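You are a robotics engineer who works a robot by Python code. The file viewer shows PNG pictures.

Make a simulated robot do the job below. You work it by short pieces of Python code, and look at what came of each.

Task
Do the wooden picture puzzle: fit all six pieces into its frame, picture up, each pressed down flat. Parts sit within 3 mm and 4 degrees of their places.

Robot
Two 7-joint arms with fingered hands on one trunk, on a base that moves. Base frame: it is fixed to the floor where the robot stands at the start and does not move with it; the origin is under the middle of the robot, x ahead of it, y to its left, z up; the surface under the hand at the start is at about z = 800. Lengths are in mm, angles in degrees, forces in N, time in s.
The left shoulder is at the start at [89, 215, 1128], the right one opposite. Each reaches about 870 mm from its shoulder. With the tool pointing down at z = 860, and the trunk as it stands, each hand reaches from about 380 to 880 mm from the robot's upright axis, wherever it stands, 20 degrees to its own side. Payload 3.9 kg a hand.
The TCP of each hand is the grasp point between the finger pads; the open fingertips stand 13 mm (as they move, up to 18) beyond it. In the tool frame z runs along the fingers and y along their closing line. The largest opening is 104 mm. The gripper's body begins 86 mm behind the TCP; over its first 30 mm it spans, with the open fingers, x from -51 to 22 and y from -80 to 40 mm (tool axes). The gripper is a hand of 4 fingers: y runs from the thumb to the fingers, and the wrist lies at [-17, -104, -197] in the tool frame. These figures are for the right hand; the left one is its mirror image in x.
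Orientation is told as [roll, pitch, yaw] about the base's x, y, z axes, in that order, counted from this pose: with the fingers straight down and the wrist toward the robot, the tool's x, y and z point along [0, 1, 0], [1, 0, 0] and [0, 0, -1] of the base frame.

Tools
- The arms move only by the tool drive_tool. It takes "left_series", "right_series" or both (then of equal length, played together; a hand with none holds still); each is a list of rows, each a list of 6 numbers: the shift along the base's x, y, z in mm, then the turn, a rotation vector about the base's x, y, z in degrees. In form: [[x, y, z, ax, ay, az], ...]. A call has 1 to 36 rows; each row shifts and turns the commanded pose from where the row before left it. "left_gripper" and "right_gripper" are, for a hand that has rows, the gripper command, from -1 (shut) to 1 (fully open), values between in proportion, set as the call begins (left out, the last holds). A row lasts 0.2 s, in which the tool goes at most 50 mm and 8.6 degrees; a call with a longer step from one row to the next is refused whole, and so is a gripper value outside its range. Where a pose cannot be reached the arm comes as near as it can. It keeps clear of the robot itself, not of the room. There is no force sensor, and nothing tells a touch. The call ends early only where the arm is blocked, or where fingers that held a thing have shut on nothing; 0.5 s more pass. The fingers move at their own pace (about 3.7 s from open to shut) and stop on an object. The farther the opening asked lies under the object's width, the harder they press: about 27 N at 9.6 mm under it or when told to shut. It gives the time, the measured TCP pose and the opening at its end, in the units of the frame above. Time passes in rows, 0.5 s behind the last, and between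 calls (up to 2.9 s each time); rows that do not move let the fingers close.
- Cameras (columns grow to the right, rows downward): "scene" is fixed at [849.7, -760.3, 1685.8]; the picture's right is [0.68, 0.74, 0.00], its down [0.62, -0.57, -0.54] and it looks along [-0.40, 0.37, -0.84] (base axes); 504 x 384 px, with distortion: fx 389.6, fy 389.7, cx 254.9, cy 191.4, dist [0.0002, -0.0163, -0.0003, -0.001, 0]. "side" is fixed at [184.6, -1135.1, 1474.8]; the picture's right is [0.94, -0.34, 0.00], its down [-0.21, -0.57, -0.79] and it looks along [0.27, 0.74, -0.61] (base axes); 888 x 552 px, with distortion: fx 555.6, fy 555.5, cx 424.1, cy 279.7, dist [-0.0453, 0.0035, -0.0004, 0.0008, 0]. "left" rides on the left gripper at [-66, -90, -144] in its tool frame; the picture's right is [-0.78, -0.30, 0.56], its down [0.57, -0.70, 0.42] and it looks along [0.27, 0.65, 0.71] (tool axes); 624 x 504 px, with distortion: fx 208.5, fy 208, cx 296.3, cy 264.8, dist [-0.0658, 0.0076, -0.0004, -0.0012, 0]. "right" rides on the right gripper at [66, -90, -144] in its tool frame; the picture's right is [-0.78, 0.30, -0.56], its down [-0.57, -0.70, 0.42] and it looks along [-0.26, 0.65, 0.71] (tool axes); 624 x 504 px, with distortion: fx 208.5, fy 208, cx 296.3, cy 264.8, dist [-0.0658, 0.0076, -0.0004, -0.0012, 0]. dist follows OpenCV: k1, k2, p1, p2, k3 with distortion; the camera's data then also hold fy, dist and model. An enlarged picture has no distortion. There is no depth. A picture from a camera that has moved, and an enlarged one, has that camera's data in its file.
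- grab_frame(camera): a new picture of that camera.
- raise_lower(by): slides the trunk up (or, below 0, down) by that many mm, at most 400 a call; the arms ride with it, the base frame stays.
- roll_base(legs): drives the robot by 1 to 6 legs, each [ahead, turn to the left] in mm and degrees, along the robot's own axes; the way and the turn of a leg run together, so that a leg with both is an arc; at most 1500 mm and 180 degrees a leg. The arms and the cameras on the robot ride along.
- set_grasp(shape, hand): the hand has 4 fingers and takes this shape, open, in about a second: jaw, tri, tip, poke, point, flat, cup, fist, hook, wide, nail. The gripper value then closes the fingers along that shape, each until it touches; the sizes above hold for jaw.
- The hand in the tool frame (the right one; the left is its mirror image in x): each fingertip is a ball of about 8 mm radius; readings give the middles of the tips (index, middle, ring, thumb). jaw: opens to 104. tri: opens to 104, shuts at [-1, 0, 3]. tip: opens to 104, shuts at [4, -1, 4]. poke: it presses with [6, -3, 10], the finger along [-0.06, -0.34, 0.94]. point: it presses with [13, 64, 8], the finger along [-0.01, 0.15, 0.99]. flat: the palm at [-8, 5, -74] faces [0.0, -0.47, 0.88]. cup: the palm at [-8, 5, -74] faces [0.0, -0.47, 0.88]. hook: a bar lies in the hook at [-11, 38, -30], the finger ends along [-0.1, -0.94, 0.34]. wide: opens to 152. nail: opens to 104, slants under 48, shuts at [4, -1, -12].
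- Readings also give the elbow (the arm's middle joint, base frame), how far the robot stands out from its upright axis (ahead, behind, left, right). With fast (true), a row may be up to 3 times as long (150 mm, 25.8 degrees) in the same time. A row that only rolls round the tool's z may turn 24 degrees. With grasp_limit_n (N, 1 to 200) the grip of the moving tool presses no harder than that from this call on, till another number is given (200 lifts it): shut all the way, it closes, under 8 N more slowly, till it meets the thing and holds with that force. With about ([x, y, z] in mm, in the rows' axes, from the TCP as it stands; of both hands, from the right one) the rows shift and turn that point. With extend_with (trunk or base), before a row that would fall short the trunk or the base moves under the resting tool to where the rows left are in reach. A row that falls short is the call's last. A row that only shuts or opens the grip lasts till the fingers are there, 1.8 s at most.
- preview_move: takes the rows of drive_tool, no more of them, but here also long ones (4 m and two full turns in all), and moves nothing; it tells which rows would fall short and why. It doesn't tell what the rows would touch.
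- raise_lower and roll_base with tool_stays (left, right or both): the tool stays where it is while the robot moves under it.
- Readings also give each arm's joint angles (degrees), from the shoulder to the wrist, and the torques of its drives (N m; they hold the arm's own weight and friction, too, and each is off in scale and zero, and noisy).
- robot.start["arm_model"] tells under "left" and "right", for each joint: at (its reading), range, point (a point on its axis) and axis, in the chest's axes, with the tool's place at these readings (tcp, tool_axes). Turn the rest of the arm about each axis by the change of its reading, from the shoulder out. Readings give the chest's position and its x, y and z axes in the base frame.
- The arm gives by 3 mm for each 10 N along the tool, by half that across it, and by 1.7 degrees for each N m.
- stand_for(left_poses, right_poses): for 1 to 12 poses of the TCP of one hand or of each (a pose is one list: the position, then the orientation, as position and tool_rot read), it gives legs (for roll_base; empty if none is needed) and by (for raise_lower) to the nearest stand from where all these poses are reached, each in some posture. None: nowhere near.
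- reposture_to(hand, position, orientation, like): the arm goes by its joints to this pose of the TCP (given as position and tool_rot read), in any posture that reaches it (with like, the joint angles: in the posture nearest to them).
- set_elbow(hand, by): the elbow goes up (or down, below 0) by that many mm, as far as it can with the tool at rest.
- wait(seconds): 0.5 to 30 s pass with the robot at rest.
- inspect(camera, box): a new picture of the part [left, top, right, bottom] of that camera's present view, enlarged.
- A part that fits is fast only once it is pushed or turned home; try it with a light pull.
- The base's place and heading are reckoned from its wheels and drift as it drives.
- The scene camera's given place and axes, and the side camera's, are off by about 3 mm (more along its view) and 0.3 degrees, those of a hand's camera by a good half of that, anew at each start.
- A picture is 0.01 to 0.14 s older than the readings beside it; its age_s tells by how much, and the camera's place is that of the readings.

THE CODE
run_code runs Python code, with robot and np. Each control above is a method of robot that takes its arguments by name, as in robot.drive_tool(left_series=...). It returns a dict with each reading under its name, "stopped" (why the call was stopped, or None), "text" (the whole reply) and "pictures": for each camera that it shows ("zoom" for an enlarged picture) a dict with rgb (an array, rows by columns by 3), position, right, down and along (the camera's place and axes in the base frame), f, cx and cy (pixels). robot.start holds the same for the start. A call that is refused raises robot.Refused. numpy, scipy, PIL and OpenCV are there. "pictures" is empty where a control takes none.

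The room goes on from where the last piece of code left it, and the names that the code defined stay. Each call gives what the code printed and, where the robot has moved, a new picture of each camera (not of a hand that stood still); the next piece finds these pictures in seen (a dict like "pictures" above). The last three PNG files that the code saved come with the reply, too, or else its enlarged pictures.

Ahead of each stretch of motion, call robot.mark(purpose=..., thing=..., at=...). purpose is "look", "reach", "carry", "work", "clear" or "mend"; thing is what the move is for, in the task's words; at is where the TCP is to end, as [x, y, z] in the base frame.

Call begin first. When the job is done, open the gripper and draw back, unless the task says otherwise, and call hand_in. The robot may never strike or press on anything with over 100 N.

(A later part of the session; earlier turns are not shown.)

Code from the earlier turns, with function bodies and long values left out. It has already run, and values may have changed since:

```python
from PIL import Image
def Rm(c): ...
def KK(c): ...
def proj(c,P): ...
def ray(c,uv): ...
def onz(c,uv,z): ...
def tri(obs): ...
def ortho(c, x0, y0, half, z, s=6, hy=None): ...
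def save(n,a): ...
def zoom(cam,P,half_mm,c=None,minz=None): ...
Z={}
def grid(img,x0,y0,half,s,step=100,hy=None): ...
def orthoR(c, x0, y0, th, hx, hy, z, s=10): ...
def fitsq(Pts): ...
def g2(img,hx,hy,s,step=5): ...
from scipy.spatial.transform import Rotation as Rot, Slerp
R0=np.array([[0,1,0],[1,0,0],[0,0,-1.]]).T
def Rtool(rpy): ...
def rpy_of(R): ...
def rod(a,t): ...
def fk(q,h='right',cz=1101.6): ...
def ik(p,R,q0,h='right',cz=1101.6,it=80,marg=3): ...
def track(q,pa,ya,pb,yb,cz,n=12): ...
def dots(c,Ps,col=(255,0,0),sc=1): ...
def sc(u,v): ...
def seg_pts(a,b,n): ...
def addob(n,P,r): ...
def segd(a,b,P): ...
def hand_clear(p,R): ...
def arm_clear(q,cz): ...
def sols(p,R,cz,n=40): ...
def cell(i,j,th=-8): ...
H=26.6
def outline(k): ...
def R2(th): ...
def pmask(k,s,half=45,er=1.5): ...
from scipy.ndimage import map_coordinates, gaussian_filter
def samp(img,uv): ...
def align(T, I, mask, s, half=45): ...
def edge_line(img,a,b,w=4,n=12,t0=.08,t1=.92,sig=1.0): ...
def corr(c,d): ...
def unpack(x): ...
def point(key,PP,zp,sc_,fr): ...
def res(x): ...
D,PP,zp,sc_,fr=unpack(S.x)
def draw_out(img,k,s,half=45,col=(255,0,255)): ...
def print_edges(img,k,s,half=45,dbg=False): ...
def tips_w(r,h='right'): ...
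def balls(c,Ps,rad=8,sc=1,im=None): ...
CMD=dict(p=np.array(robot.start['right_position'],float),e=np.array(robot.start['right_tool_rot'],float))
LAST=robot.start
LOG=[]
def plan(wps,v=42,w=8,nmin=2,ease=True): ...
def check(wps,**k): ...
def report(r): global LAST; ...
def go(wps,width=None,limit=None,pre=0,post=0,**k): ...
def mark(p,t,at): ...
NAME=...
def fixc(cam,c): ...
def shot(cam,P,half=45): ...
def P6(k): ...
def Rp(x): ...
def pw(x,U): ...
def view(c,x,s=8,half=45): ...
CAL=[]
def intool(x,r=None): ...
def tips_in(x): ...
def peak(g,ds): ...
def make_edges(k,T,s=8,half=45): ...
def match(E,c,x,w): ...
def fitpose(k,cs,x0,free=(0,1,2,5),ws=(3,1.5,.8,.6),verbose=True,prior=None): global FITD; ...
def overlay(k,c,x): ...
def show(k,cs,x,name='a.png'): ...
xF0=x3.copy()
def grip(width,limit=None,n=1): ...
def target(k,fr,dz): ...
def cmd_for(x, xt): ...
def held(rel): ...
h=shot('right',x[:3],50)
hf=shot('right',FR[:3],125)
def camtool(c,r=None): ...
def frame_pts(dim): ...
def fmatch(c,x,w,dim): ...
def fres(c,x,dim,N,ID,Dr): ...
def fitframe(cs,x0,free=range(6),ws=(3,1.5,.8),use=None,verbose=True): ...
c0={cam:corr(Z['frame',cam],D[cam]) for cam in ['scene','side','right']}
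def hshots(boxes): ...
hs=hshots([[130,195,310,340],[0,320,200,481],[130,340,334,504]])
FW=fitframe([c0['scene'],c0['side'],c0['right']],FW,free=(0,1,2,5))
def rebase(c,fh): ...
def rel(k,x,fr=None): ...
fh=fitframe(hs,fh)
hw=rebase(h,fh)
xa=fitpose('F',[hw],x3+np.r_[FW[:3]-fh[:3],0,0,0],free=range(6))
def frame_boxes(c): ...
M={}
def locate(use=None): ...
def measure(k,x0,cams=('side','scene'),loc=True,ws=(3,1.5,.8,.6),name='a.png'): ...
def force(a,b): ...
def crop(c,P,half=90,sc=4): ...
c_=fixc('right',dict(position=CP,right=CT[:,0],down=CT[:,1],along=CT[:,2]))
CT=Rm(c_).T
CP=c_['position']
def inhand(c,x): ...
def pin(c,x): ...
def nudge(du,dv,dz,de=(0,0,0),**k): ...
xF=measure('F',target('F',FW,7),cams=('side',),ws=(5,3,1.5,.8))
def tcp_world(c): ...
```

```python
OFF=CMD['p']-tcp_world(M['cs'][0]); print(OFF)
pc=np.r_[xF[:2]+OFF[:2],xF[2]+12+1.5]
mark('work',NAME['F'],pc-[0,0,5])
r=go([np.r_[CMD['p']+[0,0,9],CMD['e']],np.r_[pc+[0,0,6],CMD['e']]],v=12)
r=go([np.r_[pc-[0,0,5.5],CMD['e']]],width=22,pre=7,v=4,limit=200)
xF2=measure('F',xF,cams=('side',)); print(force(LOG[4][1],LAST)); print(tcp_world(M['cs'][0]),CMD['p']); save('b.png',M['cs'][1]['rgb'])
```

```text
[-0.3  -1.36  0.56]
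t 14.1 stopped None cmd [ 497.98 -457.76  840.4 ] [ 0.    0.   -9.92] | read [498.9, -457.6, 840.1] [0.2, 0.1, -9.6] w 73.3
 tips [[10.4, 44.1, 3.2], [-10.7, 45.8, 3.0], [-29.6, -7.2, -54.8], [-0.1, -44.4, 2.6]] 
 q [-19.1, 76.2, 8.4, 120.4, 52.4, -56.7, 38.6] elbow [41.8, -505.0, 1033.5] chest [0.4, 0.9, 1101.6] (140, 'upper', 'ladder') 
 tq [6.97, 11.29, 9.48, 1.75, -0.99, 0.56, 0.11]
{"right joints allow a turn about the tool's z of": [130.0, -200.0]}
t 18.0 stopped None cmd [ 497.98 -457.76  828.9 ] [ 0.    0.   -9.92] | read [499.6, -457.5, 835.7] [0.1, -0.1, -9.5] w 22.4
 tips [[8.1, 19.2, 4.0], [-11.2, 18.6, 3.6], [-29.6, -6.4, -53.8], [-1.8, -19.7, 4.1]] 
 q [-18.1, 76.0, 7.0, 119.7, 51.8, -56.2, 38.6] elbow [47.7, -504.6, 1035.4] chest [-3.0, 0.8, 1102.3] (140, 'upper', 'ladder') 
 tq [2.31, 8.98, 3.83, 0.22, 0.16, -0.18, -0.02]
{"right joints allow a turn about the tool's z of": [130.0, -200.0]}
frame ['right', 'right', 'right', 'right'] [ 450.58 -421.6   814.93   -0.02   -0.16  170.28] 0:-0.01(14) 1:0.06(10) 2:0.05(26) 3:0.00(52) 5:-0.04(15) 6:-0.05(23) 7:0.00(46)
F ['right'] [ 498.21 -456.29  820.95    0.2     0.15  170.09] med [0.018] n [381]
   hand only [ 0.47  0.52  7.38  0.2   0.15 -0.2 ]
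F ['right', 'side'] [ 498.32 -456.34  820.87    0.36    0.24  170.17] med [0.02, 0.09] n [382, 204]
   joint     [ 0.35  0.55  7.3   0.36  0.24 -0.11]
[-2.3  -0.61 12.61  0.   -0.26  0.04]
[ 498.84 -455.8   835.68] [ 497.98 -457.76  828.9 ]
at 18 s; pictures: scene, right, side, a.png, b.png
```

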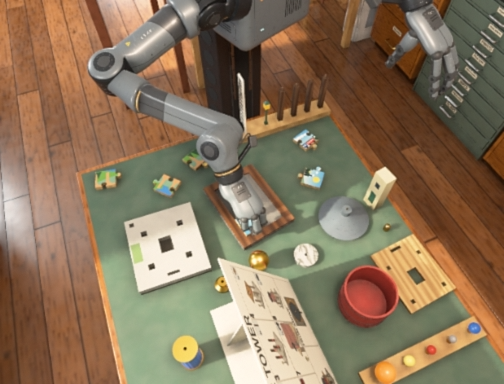

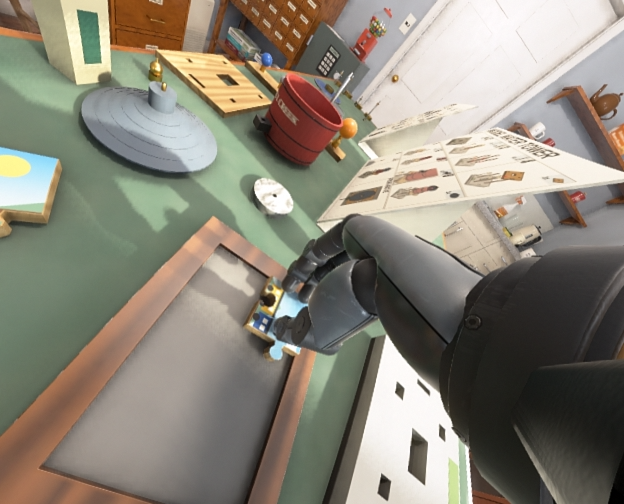

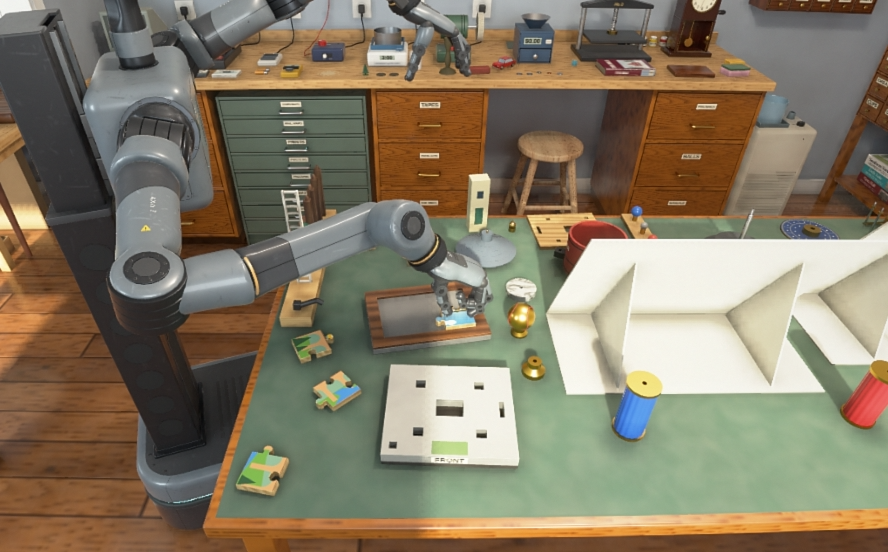

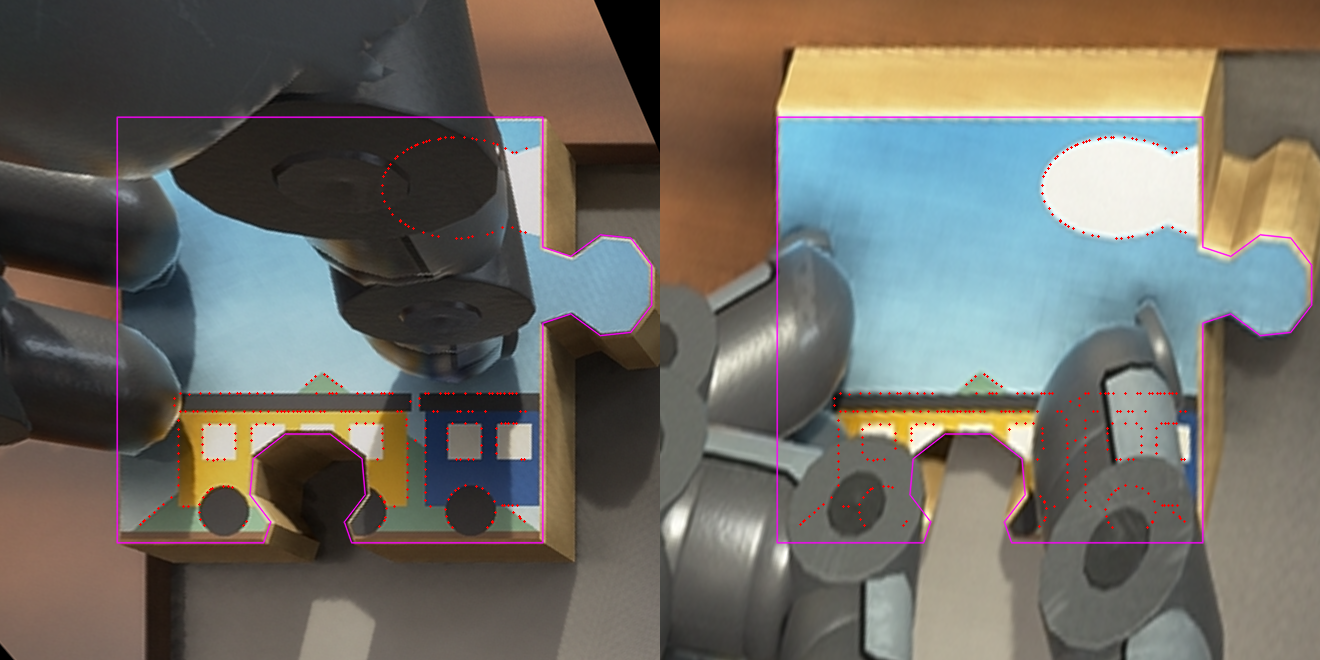

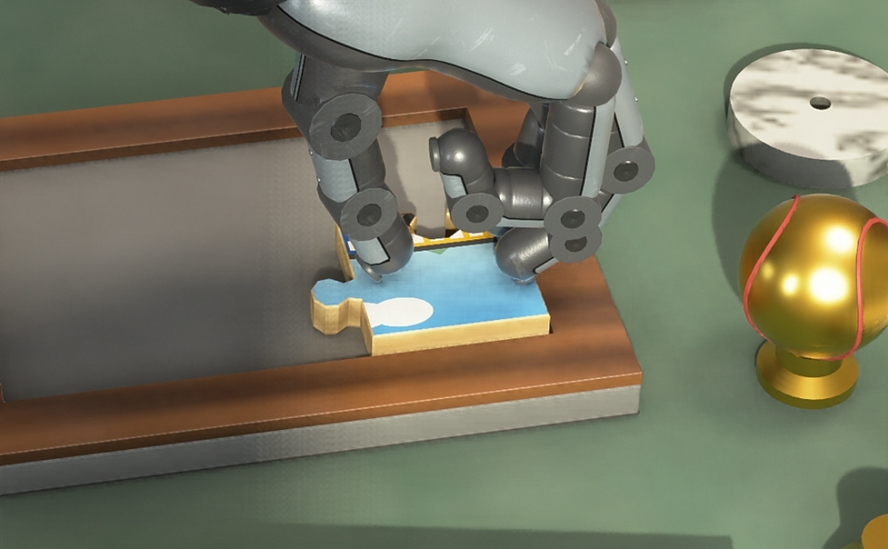

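```python
def wallprof(c,x,a,b,z0=2,z1=-18):
    zs=np.arange(z0,z1,-.1); L=np.linspace(np.array(a,float),np.array(b,float),40)
    W=np.concatenate([np.c_[np.tile(p,(len(zs),1)),zs] for p in L]); pr=samp(c['rgb'].astype(float),proj(c,pw(x,W))).reshape(40,len(zs),3).mean(0)
    g=np.linalg.norm(gaussian_filter(pr,(1.5,0),order=(1,0)),axis=1)
    return [(round(float(zs[i]),1),round(float(g[i]),1)) for i in range(1,len(g)-1) if g[i]>g[i-1] and g[i]>=g[i+1] and g[i]>1.5]
print('recess side',wallprof(c0['side'],FW,(-60,-54.6),(60,-54.6)))
print('recess scene',wallprof(c0['scene'],FW,(81.65,-40),(81.65,40)))
print('recess right',wallprof(c0['right'],FW,(-81.65,-40),(-81.65,40)))
print('recess hand',wallprof(rebase(hs[0],fh),FW,(-81.65,-45),(-81.65,-5)),wallprof(rebase(hs[2],fh),FW,(20,54.6),(70,54.6)))
print('outer',wallprof(c0['side'],FW,(-60,76),(60,76)))
for k,a,b in [('F',(-20,H),(20,H)),('D',(-20,-H),(20,-H)),('B',(H,-20),(H,20)),('E',(H,-20),(H,20)),('C',(H,8),(H,24))]: print(k,wallprof(corr(Z[k,'side'],D['side']),P6(k),a,b))
```

```text
recess side [(0.7, 8.3), (-0.0, 13.1), (-4.4, 6.7), (-6.2, 2.0)]
recess scene [(0.3, 4.5), (-3.7, 4.1)]
recess right [(0.2, 10.9), (-4.4, 8.1)]
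recess hand [(1.2, 2.4), (0.4, 17.9), (-4.4, 3.5), (-7.1, 6.1)] [(0.4, 8.8), (-4.5, 1.8), (-7.1, 1.9)]
outer [(0.6, 9.0), (-0.1, 15.9), (-3.5, 1.6), (-4.3, 15.2), (-5.6, 3.4), (-15.7, 11.1), (-16.6, 3.1), (-17.6, 1.7)]
F [(0.6, 8.0), (-0.9, 8.7), (-9.9, 2.3), (-10.7, 25.7), (-11.6, 4.8)]
D [(0.5, 12.9), (-0.9, 10.7), (-10.8, 15.5), (-12.0, 4.2)]
B [(0.4, 7.4), (-0.8, 9.0), (-10.8, 10.8), (-11.9, 3.1)]
E [(1.1, 3.5), (-0.6, 9.2), (-10.5, 15.1), (-11.3, 1.9)]
C [(0.4, 9.6), (-0.8, 9.8), (-10.9, 11.1), (-11.9, 2.1)]
at 18 s; pictures: none, as the robot has not moved
```

```python
P=pw(FW,[-50,-35,-4])[0]
ha=rebase(shot('right',P,50),M['fh']); sa=shot('scene',P,50); sb=shot('side',P,50)
def fview(c,uv,z,half=35,s=6): return view(c,np.r_[pw(FW,[*uv,z])[0],FW[3:]],s,half)
save('a.png',np.hstack([fview(c,(-50,-35),-4,45) for c in (ha,sa,sb)]))
def sweep(c1,c2,uv,half,zs):
    out=[]
    for z in zs:
        v=[fview(c,uv,z,half).astype(float).mean(2) for c in (c1,c2)]; v=[gaussian_filter(a,3)-gaussian_filter(a,12) for a in v]; out.append(np.corrcoef(v[0].ravel(),v[1].ravel())[0,1])
    return round(float(zs[np.argmax(out)]),2),round(max(out),3)
print(sweep(ha,sa,(-50,-32),19,np.arange(-7,-1,.1)),sweep(ha,sa,(-60,-32),17,np.arange(-7,-1,.1)))
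```

```text
(-5.0, np.float64(0.318)) (-4.9, np.float64(0.583))
at 18 s; pictures: a.png
```

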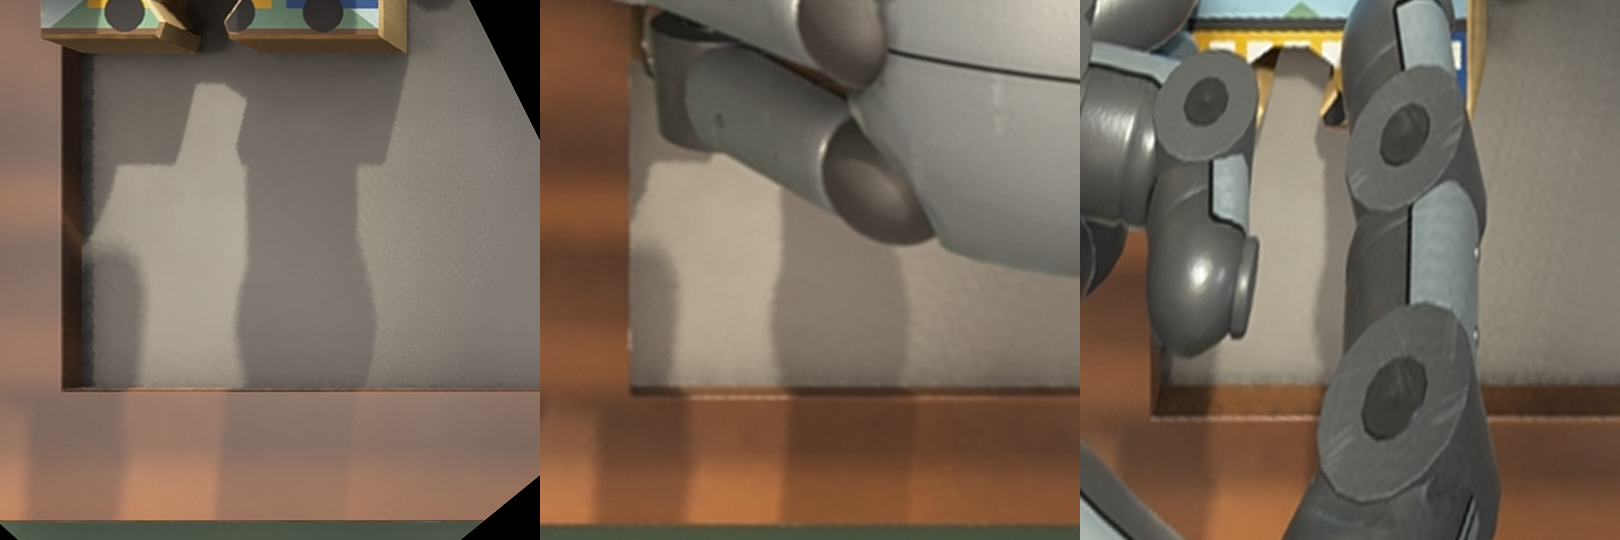

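```python
def lineprof(c,x,a,b,n,z,d0,d1):
    ds=np.arange(d0,d1,.1); L=np.linspace(np.array(a,float),np.array(b,float),30); n=np.array(n,float)
    W=np.concatenate([np.c_[p+ds[:,None]*n,np.full(len(ds),z)] for p in L]); pr=samp(c['rgb'].astype(float),proj(c,pw(x,W))).reshape(30,len(ds),3).mean(0)
    g=np.linalg.norm(gaussian_filter(pr,(2.5,0),order=(1,0)),axis=1); return round(float(ds[g.argmax()]),2)
h0=fixc('right',CAL[0][1]); x0_=fitpose('F',[h0],[560.2,-741,810.5,0,0,108.6])
low=lambda x,d: x-[0,0,d,0,0,0]
xn=xF.copy(); xn[3:5]=0
save('a.png',np.hstack([g2(view(h0,low(x0_,10.75),10,50),50,50,10)[500:,400:],g2(view(corr(Z['F','scene'],D['scene']),low(P6('F'),10.75),10,50),50,50,10)[500:,400:],g2(view(ha,low(xn,10.75),10,50),50,50,10)[500:,400:]]))
print(lineprof(h0,x0_,(20,0),(33,0),(0,-1),-10.75,33,50),lineprof(corr(Z['F','scene'],D['scene']),P6('F'),(20,0),(33,0),(0,-1),-10.75,33,50),lineprof(ha,xn,(-20,0),(-13,0),(0,-1),-10.75,33,50))
print(lineprof(h0,x0_,(0,-36),(0,-20),(1,0),-10.75,33,50),lineprof(corr(Z['F','scene'],D['scene']),P6('F'),(0,-36),(0,-20),(1,0),-10.75,33,50))
```

```text
F [None] [ 560.23 -740.98  810.54    0.      0.    108.58] med [0.013] n [537]
39.2 39.5 45.2
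41.1 40.5
at 18 s; pictures: a.png
```

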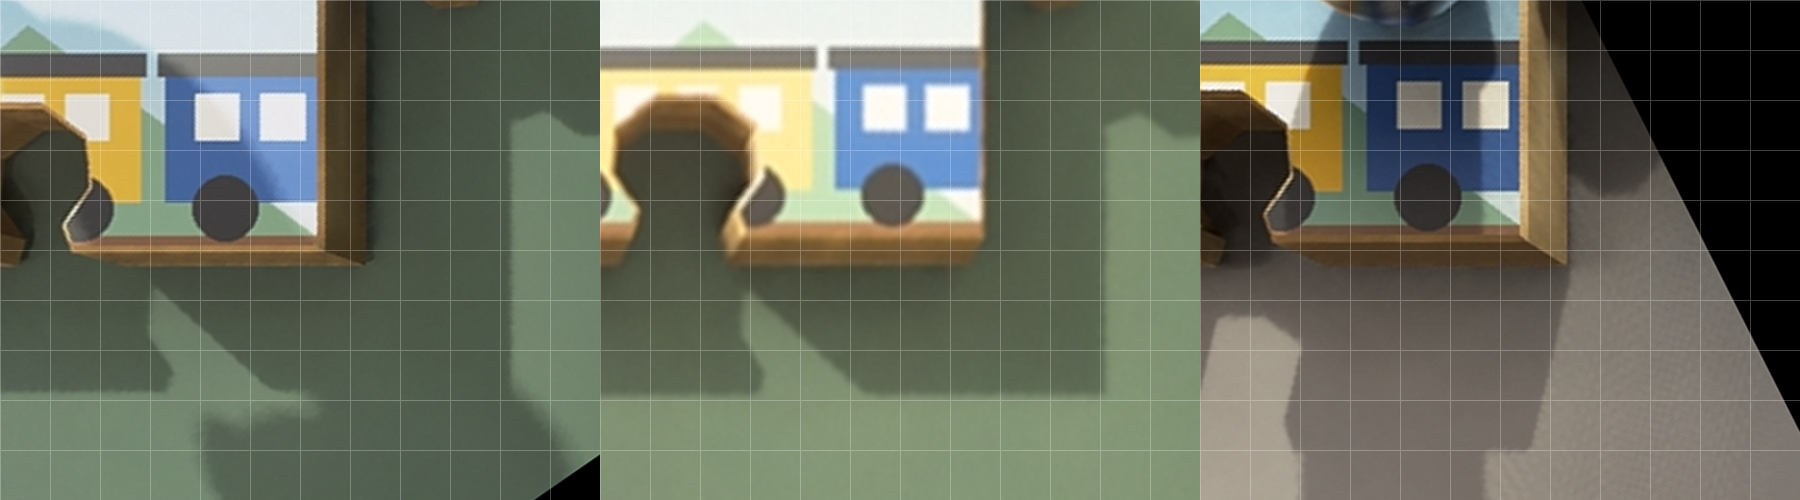

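```python
PL={'F':np.r_[xF[:3],0,0,xF[5]]}
GR={'E':(-5.3,4.4,58.9),'C':(1,-4,96.9),'B':(-5.3,-3.3,118.3),'D':(-.2,1,-67.6),'A':(-1,5.6,89.8)}; YP={'E':-9.7,'C':-9.7,'B':-9.7,'D':80.3,'A':170.3}
def simulate(dz,order):
    q=np.array(LAST['right_joint angles']); cz=LAST['chest position'][2]+dz; cur=np.r_[CMD['p']+[0,0,dz],CMD['e']]
    for k in order:
        g=np.r_[pw(P6(k),GR[k][:2])[0][:2],815,0,0,GR[k][2]]; t=np.r_[pw(target(k,FW,0),GR[k][:2])[0][:2],828,0,0,YP[k]]; up=np.array([0,0,45,0,0,0])
        for nm,tg in (('pick',g),('place',t)):
            hc=[];ac=[];es=[]
            for y in np.vstack([np.linspace(cur,cur+up,3),np.linspace(cur+up,tg+up,25),np.linspace(tg+up,tg,3)]):
                q,e=ik(y[:3],Rtool(y[3:]),q,cz=cz); hc.append(hand_clear(y[:3],Rtool(y[3:]))); ac.append(arm_clear(q,cz)); es.append(e)
            cur=tg; print(' ',k,nm,min(hc),min(ac),round(max(es),1),q.round(),fk(q,cz=cz)[2][3].round())
for dz in (100,160,220): print(dz); simulate(dz,'ECBDA')
```

```text
100
  E pick (78, 'ftip', 'ball') (176, 'fore', 'ladder') 0.1 [ -44.   54.   42.   78.  105.  -93. -106.] [ -79. -454. 1100.]
  E place (31, 'cam', 'ladder') (71, 'fore', 'ladder') 0.0 [-31.  43.   2. 131.  21. -60.  31.] [ -48. -411. 1014.]
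  C pick (8, 'fing', 'spout') (71, 'fore', 'ladder') 0.0 [ -46.   63.   23.  119.  104.  -83. -100.] [ -64. -472. 1126.]
  C place (8, 'fing', 'spout') (99, 'fore', 'ladder') 0.0 [-10.  57. -11. 115.  28. -57.  41.] [  58. -460. 1037.]
  B pick (48, 'fing', 'ball') (73, 'elbow', 'ladder') 0.0 [ 32.  51. -35.  90.  96. -90. -88.] [ 233. -420. 1058.]
  B place (56, 'thumbtip', 'cone') (73, 'elbow', 'ladder') 0.0 [-38.  58.   5. 127.  30. -48.  38.] [ -52. -460. 1083.]
  D pick (65, 'cam', 'ladder') (116, 'fore', 'ladder') 0.2 [-49.  35.  14. 129.   4. -69.  75.] [-134. -368. 1046.]
  D place (100, 'cam', 'ladder') (143, 'fore', 'ladder') 0.1 [  6.  76. -17.  97. 111. -69. -77.] [ 116. -499. 1126.]
  A pick (34, 'cam', 'ladder') (28, 'fore', 'ladder') 0.2 [ 13.  66. -39. 127.  82. -58. -45.] [ 144. -474. 1077.]
  A place (34, 'cam', 'ladder') (28, 'fore', 'ladder') 0.1 [  38.   70.  -50.   82.   95. -108. -152.] [ 216. -468. 1134.]
160
  E pick (106, 'fing', 'sign') (209, 'fore', 'ladder') 0.1 [ -38.   55.   33.   69.  104.  -89. -113.] [ -57. -457. 1142.]
  E place (31, 'cam', 'ladder') (66, 'fore', 'ladder') 0.0 [-29.  31.  -1. 122.  16. -55.  22.] [ -48. -365. 1037.]
  C pick (8, 'fing', 'spout') (66, 'fore', 'ladder') 0.0 [ -40.   64.   11.  112.  101.  -77. -104.] [ -45. -475. 1171.]
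  C place (8, 'fing', 'spout') (83, 'fore', 'ladder') 0.0 [ -9.  43. -10. 107.  21. -54.  32.] [  54. -416. 1047.]
  B pick (48, 'fing', 'ball') (67, 'elbow', 'ladder') 0.0 [ 30.  45. -37.  82.  91. -87. -94.] [ 234. -400. 1095.]
  B place (56, 'thumbtip', 'cone') (67, 'elbow', 'ladder') 0.0 [-32.  46.   0. 119.  24. -46.  29.] [ -52. -421. 1086.]
  D pick (65, 'cam', 'ladder') (114, 'fore', 'ladder') 0.2 [-42.  21.  13. 119.  -5. -63.  66.] [-115. -314. 1052.]
  D place (100, 'cam', 'ladder') (139, 'fore', 'ladder') 0.1 [  6.  67. -20.  90. 104. -69. -81.] [ 122. -482. 1143.]
  A pick (34, 'cam', 'ladder') (20, 'fore', 'ladder') 0.2 [  9.  57. -40. 119.  76. -58. -51.] [ 133. -452. 1096.]
  A place (34, 'cam', 'ladder') (20, 'fore', 'ladder') 0.0 [  33.   60.  -46.   74.   86. -107. -156.] [ 221. -447. 1149.]
220
  E pick (124, 'fing', 'sign') (250, 'fore', 'ladder') 0.1 [ -28.   54.   24.   56.  102.  -85. -120.] [ -20. -459. 1179.]
  E place (31, 'cam', 'ladder') (60, 'fore', 'ladder') 0.0 [-26.  22.  -1. 112.  12. -49.  15.] [ -39. -325. 1072.]
  C pick (8, 'fing', 'spout') (60, 'fore', 'ladder') 0.3 [ -32.   62.   -1.  103.   98.  -73. -109.] [ -25. -472. 1204.]
  C place (8, 'fing', 'spout') (65, 'fore', 'ladder') 0.0 [ -8.  33.  -9.  96.  16. -49.  25.] [  57. -374. 1075.]
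  B pick (48, 'fing', 'ball') (65, 'fore', 'ladder') 0.0 [  31.   39.  -39.   70.   88.  -84. -101.] [ 242. -373. 1137.]
  B place (56, 'thumbtip', 'cone') (69, 'elbow', 'ladder') 0.0 [-28.  35.  -2. 109.  20. -43.  20.] [ -43. -383. 1106.]
  D pick (65, 'cam', 'ladder') (109, 'fore', 'ladder') 0.2 [-35.   9.  16. 108. -12. -55.  58.] [ -84. -264. 1076.]
  D place (100, 'cam', 'ladder') (129, 'fore', 'ladder') 0.1 [  9.  59. -24.  81. 100. -67. -87.] [ 135. -462. 1172.]
  A pick (34, 'cam', 'ladder') (18, 'fore', 'ladder') 0.2 [  8.  51. -43. 109.  73. -55. -57.] [ 130. -431. 1129.]
  A place (34, 'cam', 'ladder') (18, 'fore', 'ladder') 0.0 [  35.   53.  -52.   61.   82. -101. -161.] [ 239. -421. 1185.]
at 18 s; pictures: none, as the robot has not moved
```

```python
mark('clear',NAME['F'],CMD['p']+[0,0,120])
r=robot.raise_lower(by=120); CMD['p']=CMD['p']+[0,0,120]; report(r)
k='E'; g=np.r_[pw(P6(k),GR[k][:2])[0][:2]+[-.5,-2.5],815.3,0,0,GR[k][2]]
W=[[330,-560,915,0,0,22],g+[14,6,42,0,0,-2],g+[0,0,24,0,0,0]]; check(W)
```

```text
t 20.0 stopped None cmd [ 497.98 -457.76  948.9 ] [ 0.    0.   -9.92] | read [499.1, -457.3, 948.0] [0.1, 0.0, -9.6] w 22.1
 tips [[8.1, 19.2, 4.0], [-11.2, 18.6, 3.6], [-29.6, -6.4, -53.8], [0.1, -19.0, 3.0]] 
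 q [-18.7, 75.8, 6.3, 119.7, 50.8, -55.4, 39.2] elbow [42.7, -503.6, 1151.8] chest [-0.2, -0.3, 1221.5] (186, 'fore', 'ladder') 
 tq [6.35, 11.67, 9.63, 1.99, -0.95, 0.59, 0.05]
13 rows; hand (97, 'ftip', 'ball') arm (193, 'fore', 'ladder') ik 0.2 q [ -47.   58.   40.   78.  110.  -90. -107.] elbow [ -80. -461. 1138.]
every row is in reach
right fingertips at the last pose, as now bent (base frame): [[138.0, -631.0, 835.0], [154.0, -641.0, 835.0], [157.0, -673.0, 893.0], [125.0, -668.0, 836.0]]
at 20 s; pictures: scene, right, left, side
```

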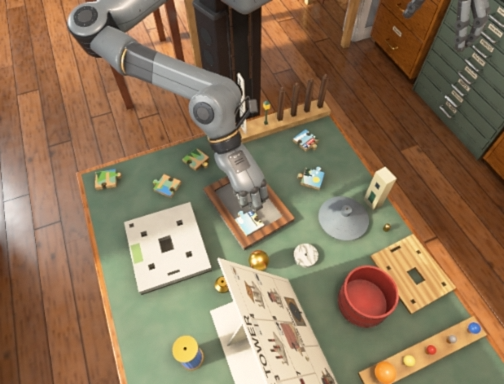

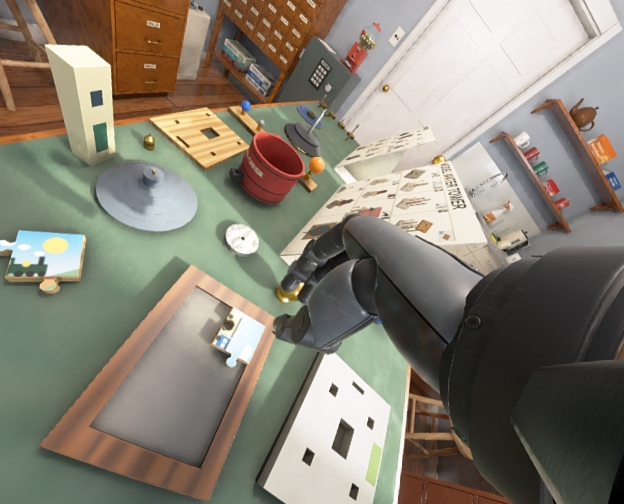

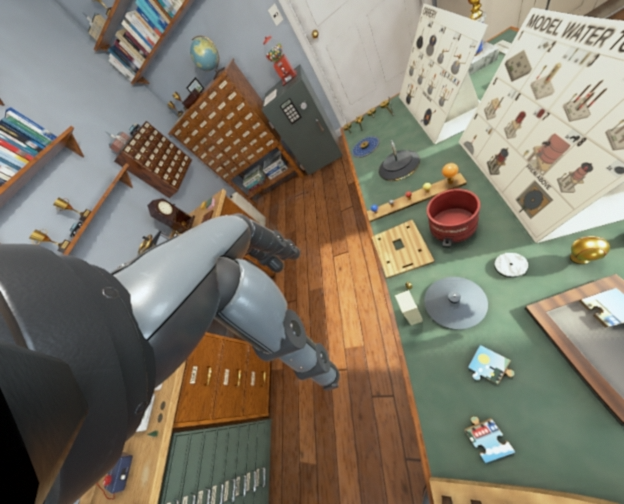

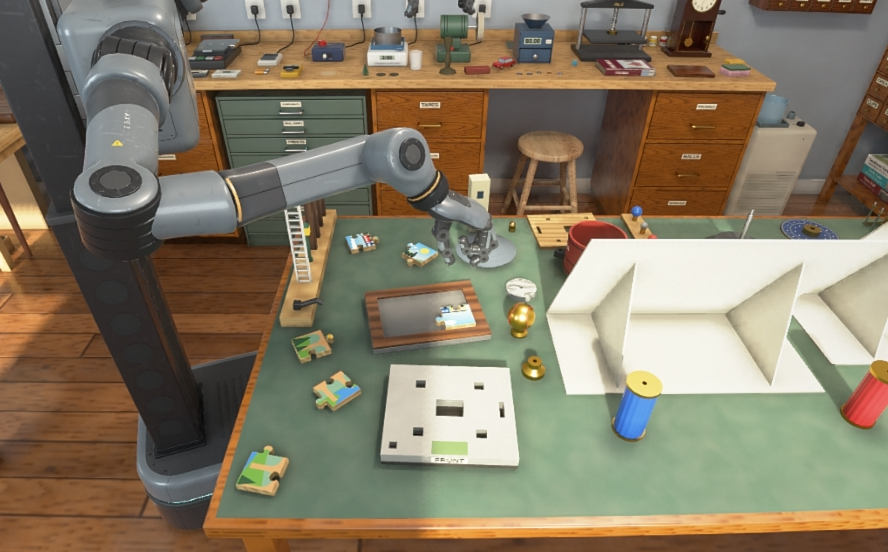

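```python
def fixedcheck(ks):
    s1=shot('scene',FW[:3],125); s2=shot('side',FW[:3],95); f=fitframe([s1,s2],FW,free=(0,1,5))
    for k in ks:
        x=fitpose(k,[shot(c,PL[k][:3],50) for c in ('side','scene')],PL[k]); print('   ',k,rel(k,x))
fixedcheck('F')
mark('reach',NAME[k],g)
r=go(W,width=79)
def look(k,x0=None,cams=('side','scene')):
    x0=P6(k)+[0,-2,1.5,0,0,0] if x0 is None else x0
    h=shot('right',x0[:3],55); x=fitpose(k,[h],x0,ws=(5,3,1.5,.8),verbose=False); x=fitpose(k,[h],x,free=range(6),ws=(1.5,.8,.6))
    p,R=inhand(h,x); print(' piece in tool',pin(h,x)); print(' tips in piece',((np.array(LAST['right_fingertips'])[[0,1,3]]-p)@R).round(1).tolist(),'tcp',(-p@R).round(2))
    ims=[overlay(k,h,x)[85:85+549],np.pad(h['rgb'],((0,46),(0,0),(0,0)))]
    for c in cams:
        z=shot(c,x[:3],55)['rgb']; ims.append(z[:,200:688] if c=='side' else np.pad(z[:,70:430],((0,549-z.shape[0]),(0,0),(0,0))))
    save('a.png',np.hstack(ims)); M['h']=h; M['x']=x; M['rel']=(p,R); return -p@R
t=look(k)
```

```text
frame ['scene', 'side'] [ 450.12 -420.17  813.57    0.      0.    170.25] 0:-0.08(36) 1:0.22(48) 2:-0.01(50) 3:-0.01(48) 4:0.01(37) 5:-0.08(50) 6:0.32(70) 7:0.18(60)
F ['side', 'scene'] [ 498.37 -456.52  821.06    0.      0.    170.15] med [0.029, 0.048] n [584, 557]
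    F [ 0.27  0.72  7.49  0.    0.   -0.14]
t 23.0 stopped None cmd [ 134.01 -652.07  839.3 ] [ 0.   0.  58.9] | read [135.1, -651.5, 840.6] [-0.1, 0.0, 59.5] w 79.7
 tips [[11.8, 46.8, 3.6], [-11.2, 47.1, 4.3], [-29.6, -6.4, -53.8], [-0.1, -49.8, 2.5]] 
 q [-45.8, 56.7, 41.5, 78.2, 107.9, -92.1, -106.9] elbow [-79.2, -461.1, 1131.8] chest [-0.0, -0.4, 1222.4] (226, 'upper', 'ladder') 
 tq [-2.77, 12.72, 7.85, 1.51, 0.12, -0.34, 0.07]
{"right joints allow a turn about the tool's z of": [330.0, -90.0]}
E ['right'] [ 127.4  -651.79  810.71   -0.23    0.03 -121.14] med [0.008] n [533]
 piece in tool [  7.72  -3.43  30.37  -0.29   0.01 179.58]
 tips in piece [[-50.2, -4.6, 26.7], [-50.7, 18.4, 26.2], [46.3, 8.0, 27.9]] tcp [-3.49  7.54 30.41]
at 23 s; pictures: scene, right, side
```

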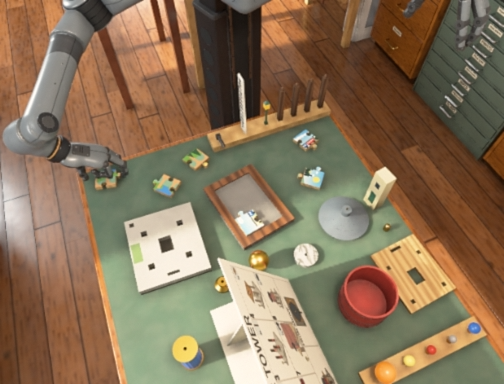

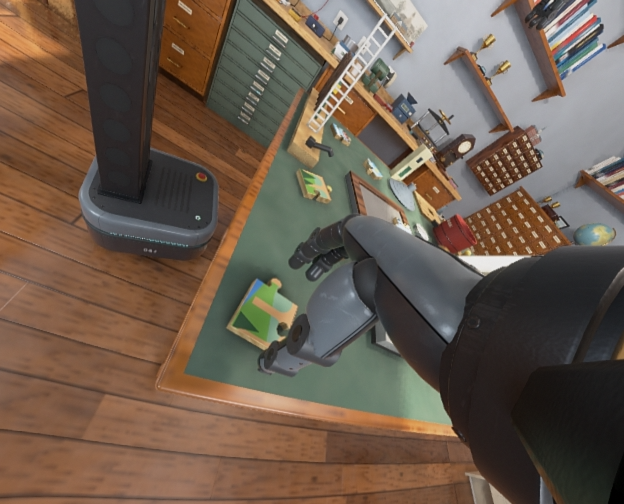

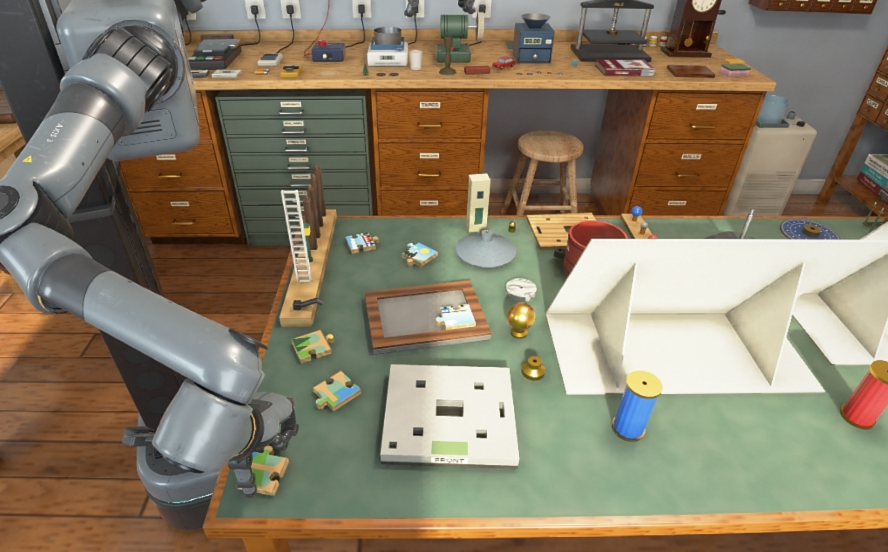

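```python
def descend(k,t,z=4.0,dyaw=0,v=12):
    d=Rp(P6(k))@(np.r_[GR[k][:2],z]-t); c=np.r_[CMD['p']+d,CMD['e']+[0,0,dyaw]]
    return go([c+[0,0,-d[2]*.55,0,0,0],c],v=v)
r=descend(k,t,dyaw=-.3)
t=look(k,M['x']); save('a.png',np.array(Image.open('a.png'))); save('e1.png',np.array(Image.open('a.png')))
```

```text
t 24.3 stopped None cmd [ 132.25 -648.9   812.89] [ 0.   0.  58.6] | read [133.8, -649.9, 813.0] [0.0, -0.1, 58.8] w 79.7
 tips [[11.8, 46.8, 3.6], [-11.2, 47.1, 4.3], [-29.6, -6.4, -53.8], [-0.1, -49.8, 2.5]] 
 q [-43.0, 55.3, 38.3, 75.7, 105.9, -90.4, -108.7] elbow [-73.3, -457.7, 1115.3] chest [0.1, -0.5, 1222.4] (224, 'upper', 'ladder') 
 tq [-3.34, 12.72, 8.14, 2.09, 0.06, -0.22, 0.07]
{"right joints allow a turn about the tool's z of": [330.0, -90.0]}
E ['right'] [ 125.75 -651.47  810.52   -0.14   -0.03 -121.09] med [0.008] n [481]
 piece in tool [   5.03   -4.88    2.46   -0.22   -0.03 -179.97]
 tips in piece [[-51.7, -6.7, -1.1], [-52.0, 16.3, -1.7], [44.9, 5.1, -0.0]] tcp [-4.88  5.03  2.48]
at 24 s; pictures: scene, right, side
```

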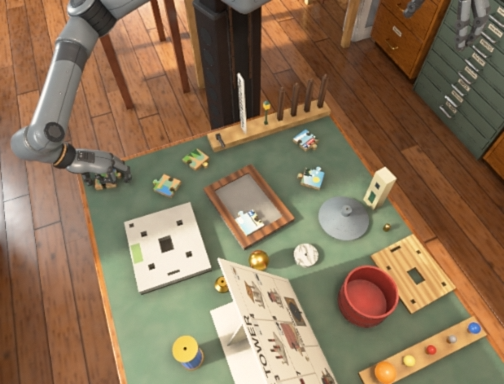

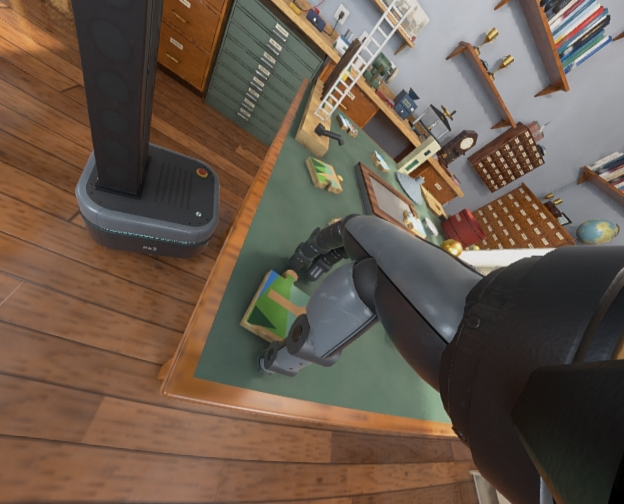

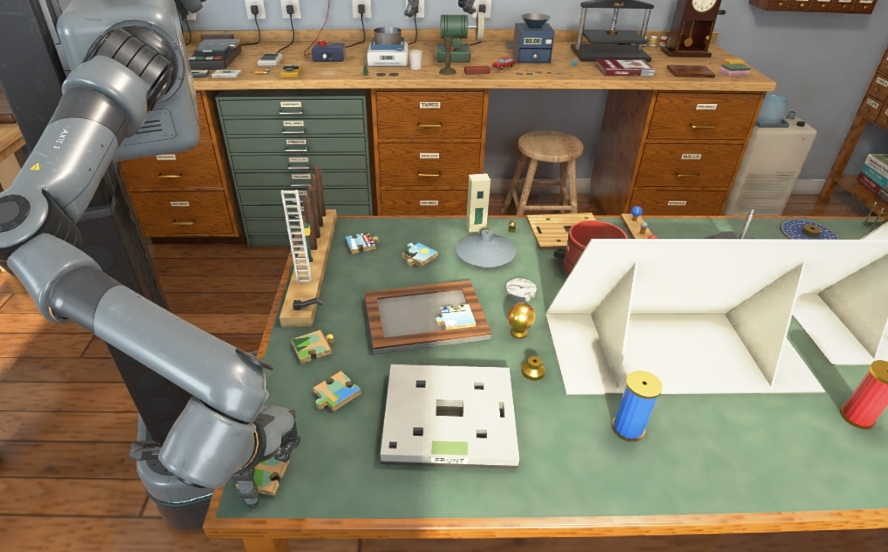

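View /workdir/runs/start0/e1.png

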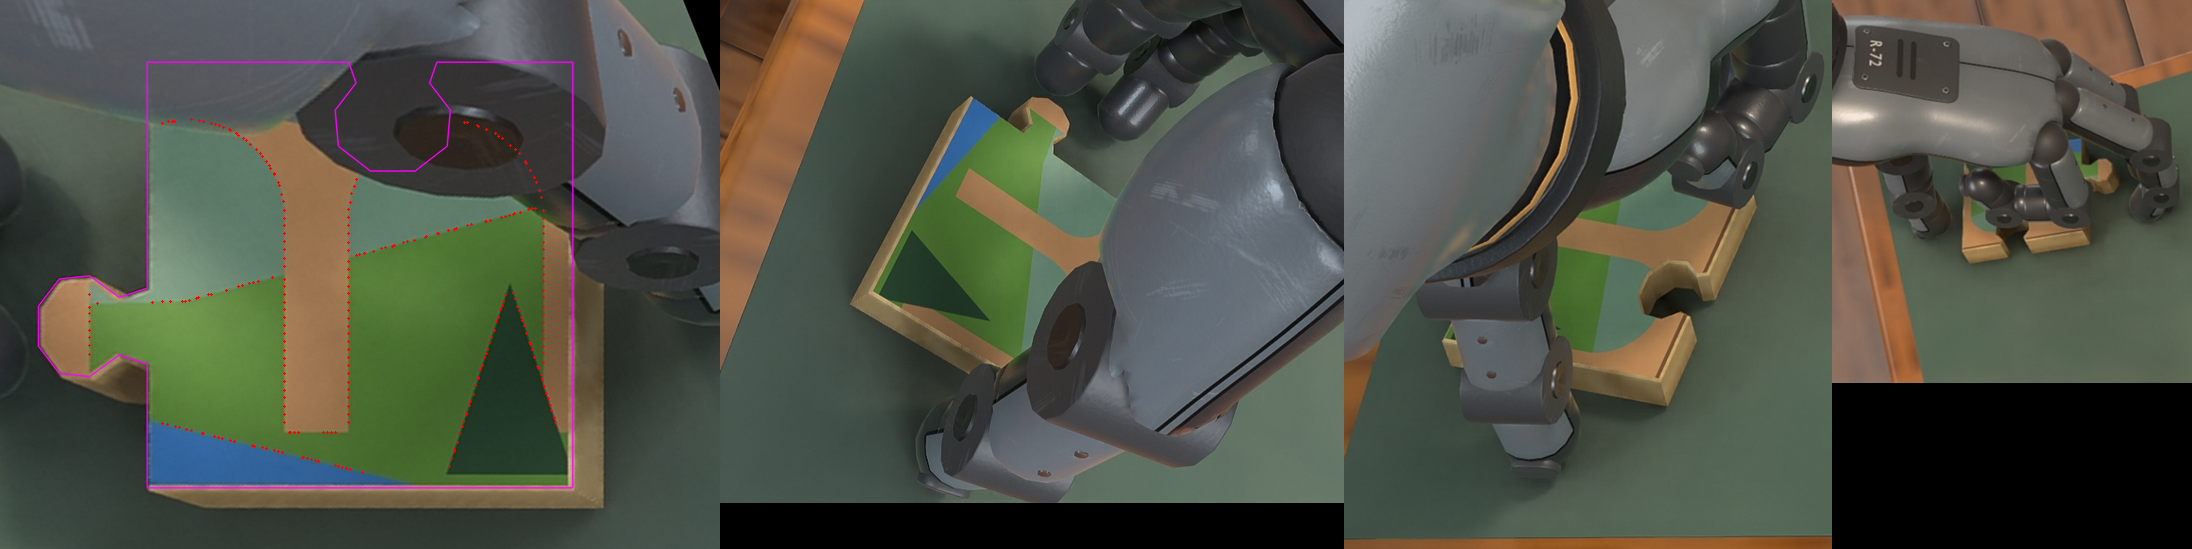

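```python
r=grip(0,8,n=2)
t=look(k,M['x']); save('e2.png',np.array(Image.open('a.png')))
```

```text
t 27.0 stopped None cmd [ 132.25 -648.9   812.89] [ 0.   0.  58.6] | read [133.7, -650.0, 813.1] [0.0, -0.1, 58.8] w 55.8
 tips [[9.9, 38.7, 3.4], [-11.1, 23.4, 3.7], [-30.1, -7.0, -60.3], [0.1, -40.9, 3.1]] 
 q [-43.1, 55.3, 38.3, 75.8, 105.9, -90.3, -108.7] elbow [-76.6, -457.3, 1119.5] chest [0.1, -0.5, 1222.4] (224, 'upper', 'ladder') 
 tq [-2.27, 12.47, 8.06, 1.43, 0.05, -0.19, 0.12]
{"right joints allow a turn about the tool's z of": [330.0, -90.0]}
E ['right'] [ 125.53 -652.    810.55   -0.12   -0.16 -121.76] med [0.008] n [462]
 piece in tool [  4.87  -5.35   2.49  -0.22  -0.12 179.38]
 tips in piece [[-44.0, -5.5, -0.8], [-28.9, 15.7, -1.1], [35.5, 5.2, -0.7]] tcp [-5.4   4.8   2.52]
at 27 s; pictures: scene, right, side
```

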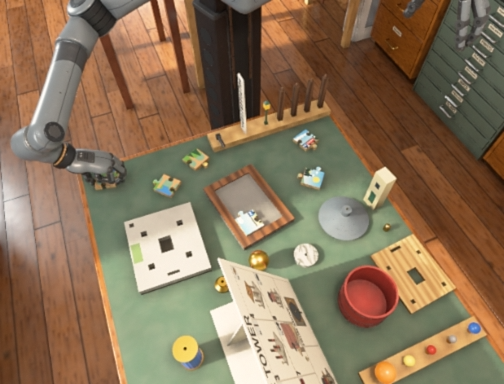

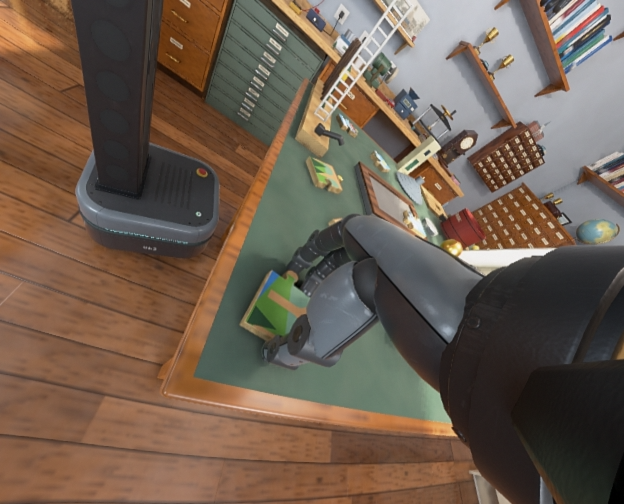

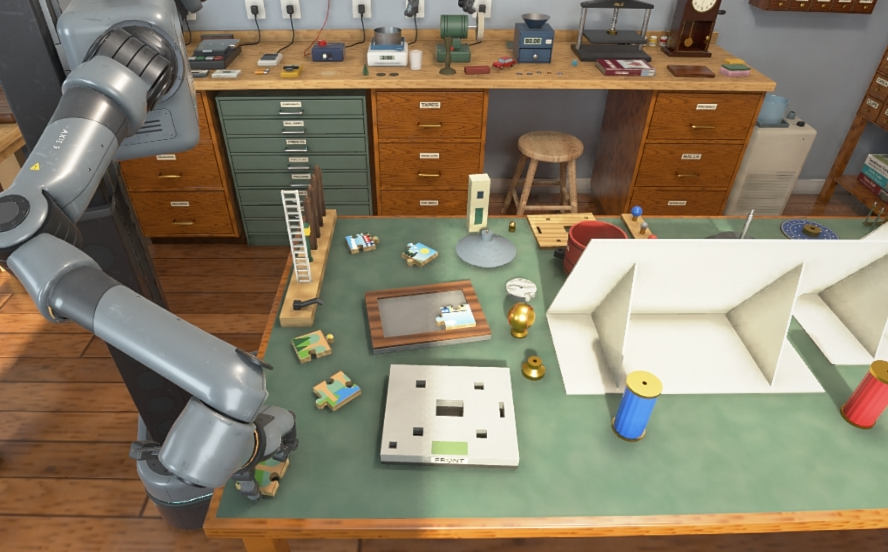

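View /workdir/runs/start0/e2.png

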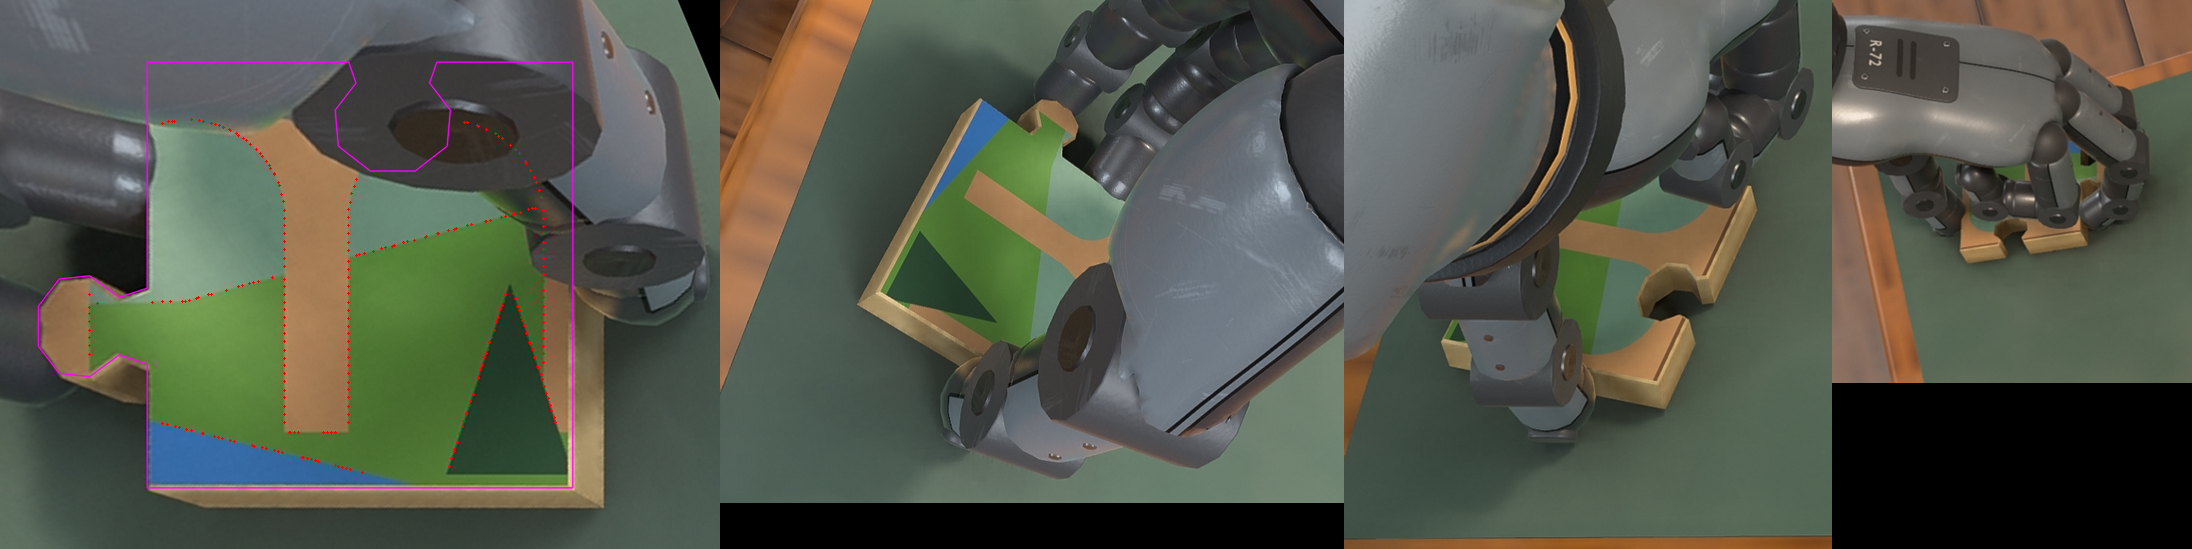

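```python
def tcp_for(xt,relp,yaw0):
    R=Rp(xt)@relp[1].T; e=rpy_of(R); e[2]=yaw0+(e[2]-yaw0+180)%360-180; return np.r_[xt[:3]-R@relp[0],e]
OFF=np.array([-.6,-1.3,1.0])
xt=target(k,FW,17); c=tcp_for(xt,M['rel'],YP[k]); c[:3]+=OFF; c[3:5]=0; c[5]-=.2; print(c)
p=np.r_[CMD['p'],CMD['e']]
W=[p+[1,1,18,0,0,0],[170,-620,858,0,0,50],[300,-510,870,0,0,15],c+[-8,-12,14,0,0,1],c]; check(W,v=35)
mark('carry',NAME[k],c-[0,0,6,0,0,0])
r=go(W,v=35)
x=measure(k,xt,ws=(5,3,1.5,.8)); print(pin(M['cs'][0],M['xa']), CMD['p']-tcp_world(M['cs'][0])); save('e3.png',np.array(Image.open('a.png')))
```

```text
[ 405.33 -391.35  834.09    0.      0.     -9.3 ]
14 rows; hand (32, 'cam', 'ladder') arm (74, 'fore', 'ladder') ik 0.2 q [-31.  44.   0. 129.  21. -57.  32.] elbow [ -49. -415. 1038.]
every row is in reach
right fingertips at the last pose, as now bent (base frame): [[446.0, -387.0, 830.0], [428.0, -405.0, 830.0], [395.0, -419.0, 894.0], [366.0, -384.0, 831.0]]
t 28.4 stopped stopped in row 5 (right hand): the held thing left the tool; the commanded pose is now the measured one cmd [ 405.33 -391.35  834.09] [ 0.   0.  -9.3] | read [202.5, -592.9, 864.0] [0.3, 0.3, 41.8] w 30.3
 tips [[8.8, 28.5, 3.6], [-10.8, 13.8, 4.1], [-30.0, -6.8, -53.4], [0.3, -25.7, 2.9]] 
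 q [-50.7, 49.6, 44.8, 101.4, 104.1, -77.8, -77.6] elbow [-112.9, -433.9, 1127.1] chest [0.1, -0.5, 1222.4] (228, 'upper', 'ladder') 
 tq [-2.58, 9.56, 9.3, 2.14, 0.14, 0.06, 0.04]
{"right joints allow a turn about the tool's z of": [310.0, -130.0], 'stopped in row 5 (right hand)': 'the held thing left the tool; the commanded pose is now the measured one'}
frame ['right'] [ 449.14 -420.76  815.02   -0.03   -0.17  170.34] 0:0.06(17) 1:-0.19(8) 2:-0.24(7) 3:-0.28(14) 4:-0.02(25) 5:0.14(14) 6:0.05(8) 7:0.05(37)
E ['right'] [ 402.57 -392.08  834.75  -32.27   -2.96  150.14] med [0.022] n [91]
   hand only [ -2.43   7.37  21.18 -32.27  -2.96 -20.15]
E ['right', 'side', 'scene'] [ 402.3  -393.18  835.52  -34.25   -0.9   146.59] med [0.022, None, None] n [87, 0, 0]
   joint     [ -2.35   8.51  21.95 -34.25  -0.9  -23.69]
[ 17.42 283.62  26.11 -32.46  -2.86 108.35] [202.52 202.75 -27.79]
at 29 s; pictures: scene, right, side, a.png, e3.png
```

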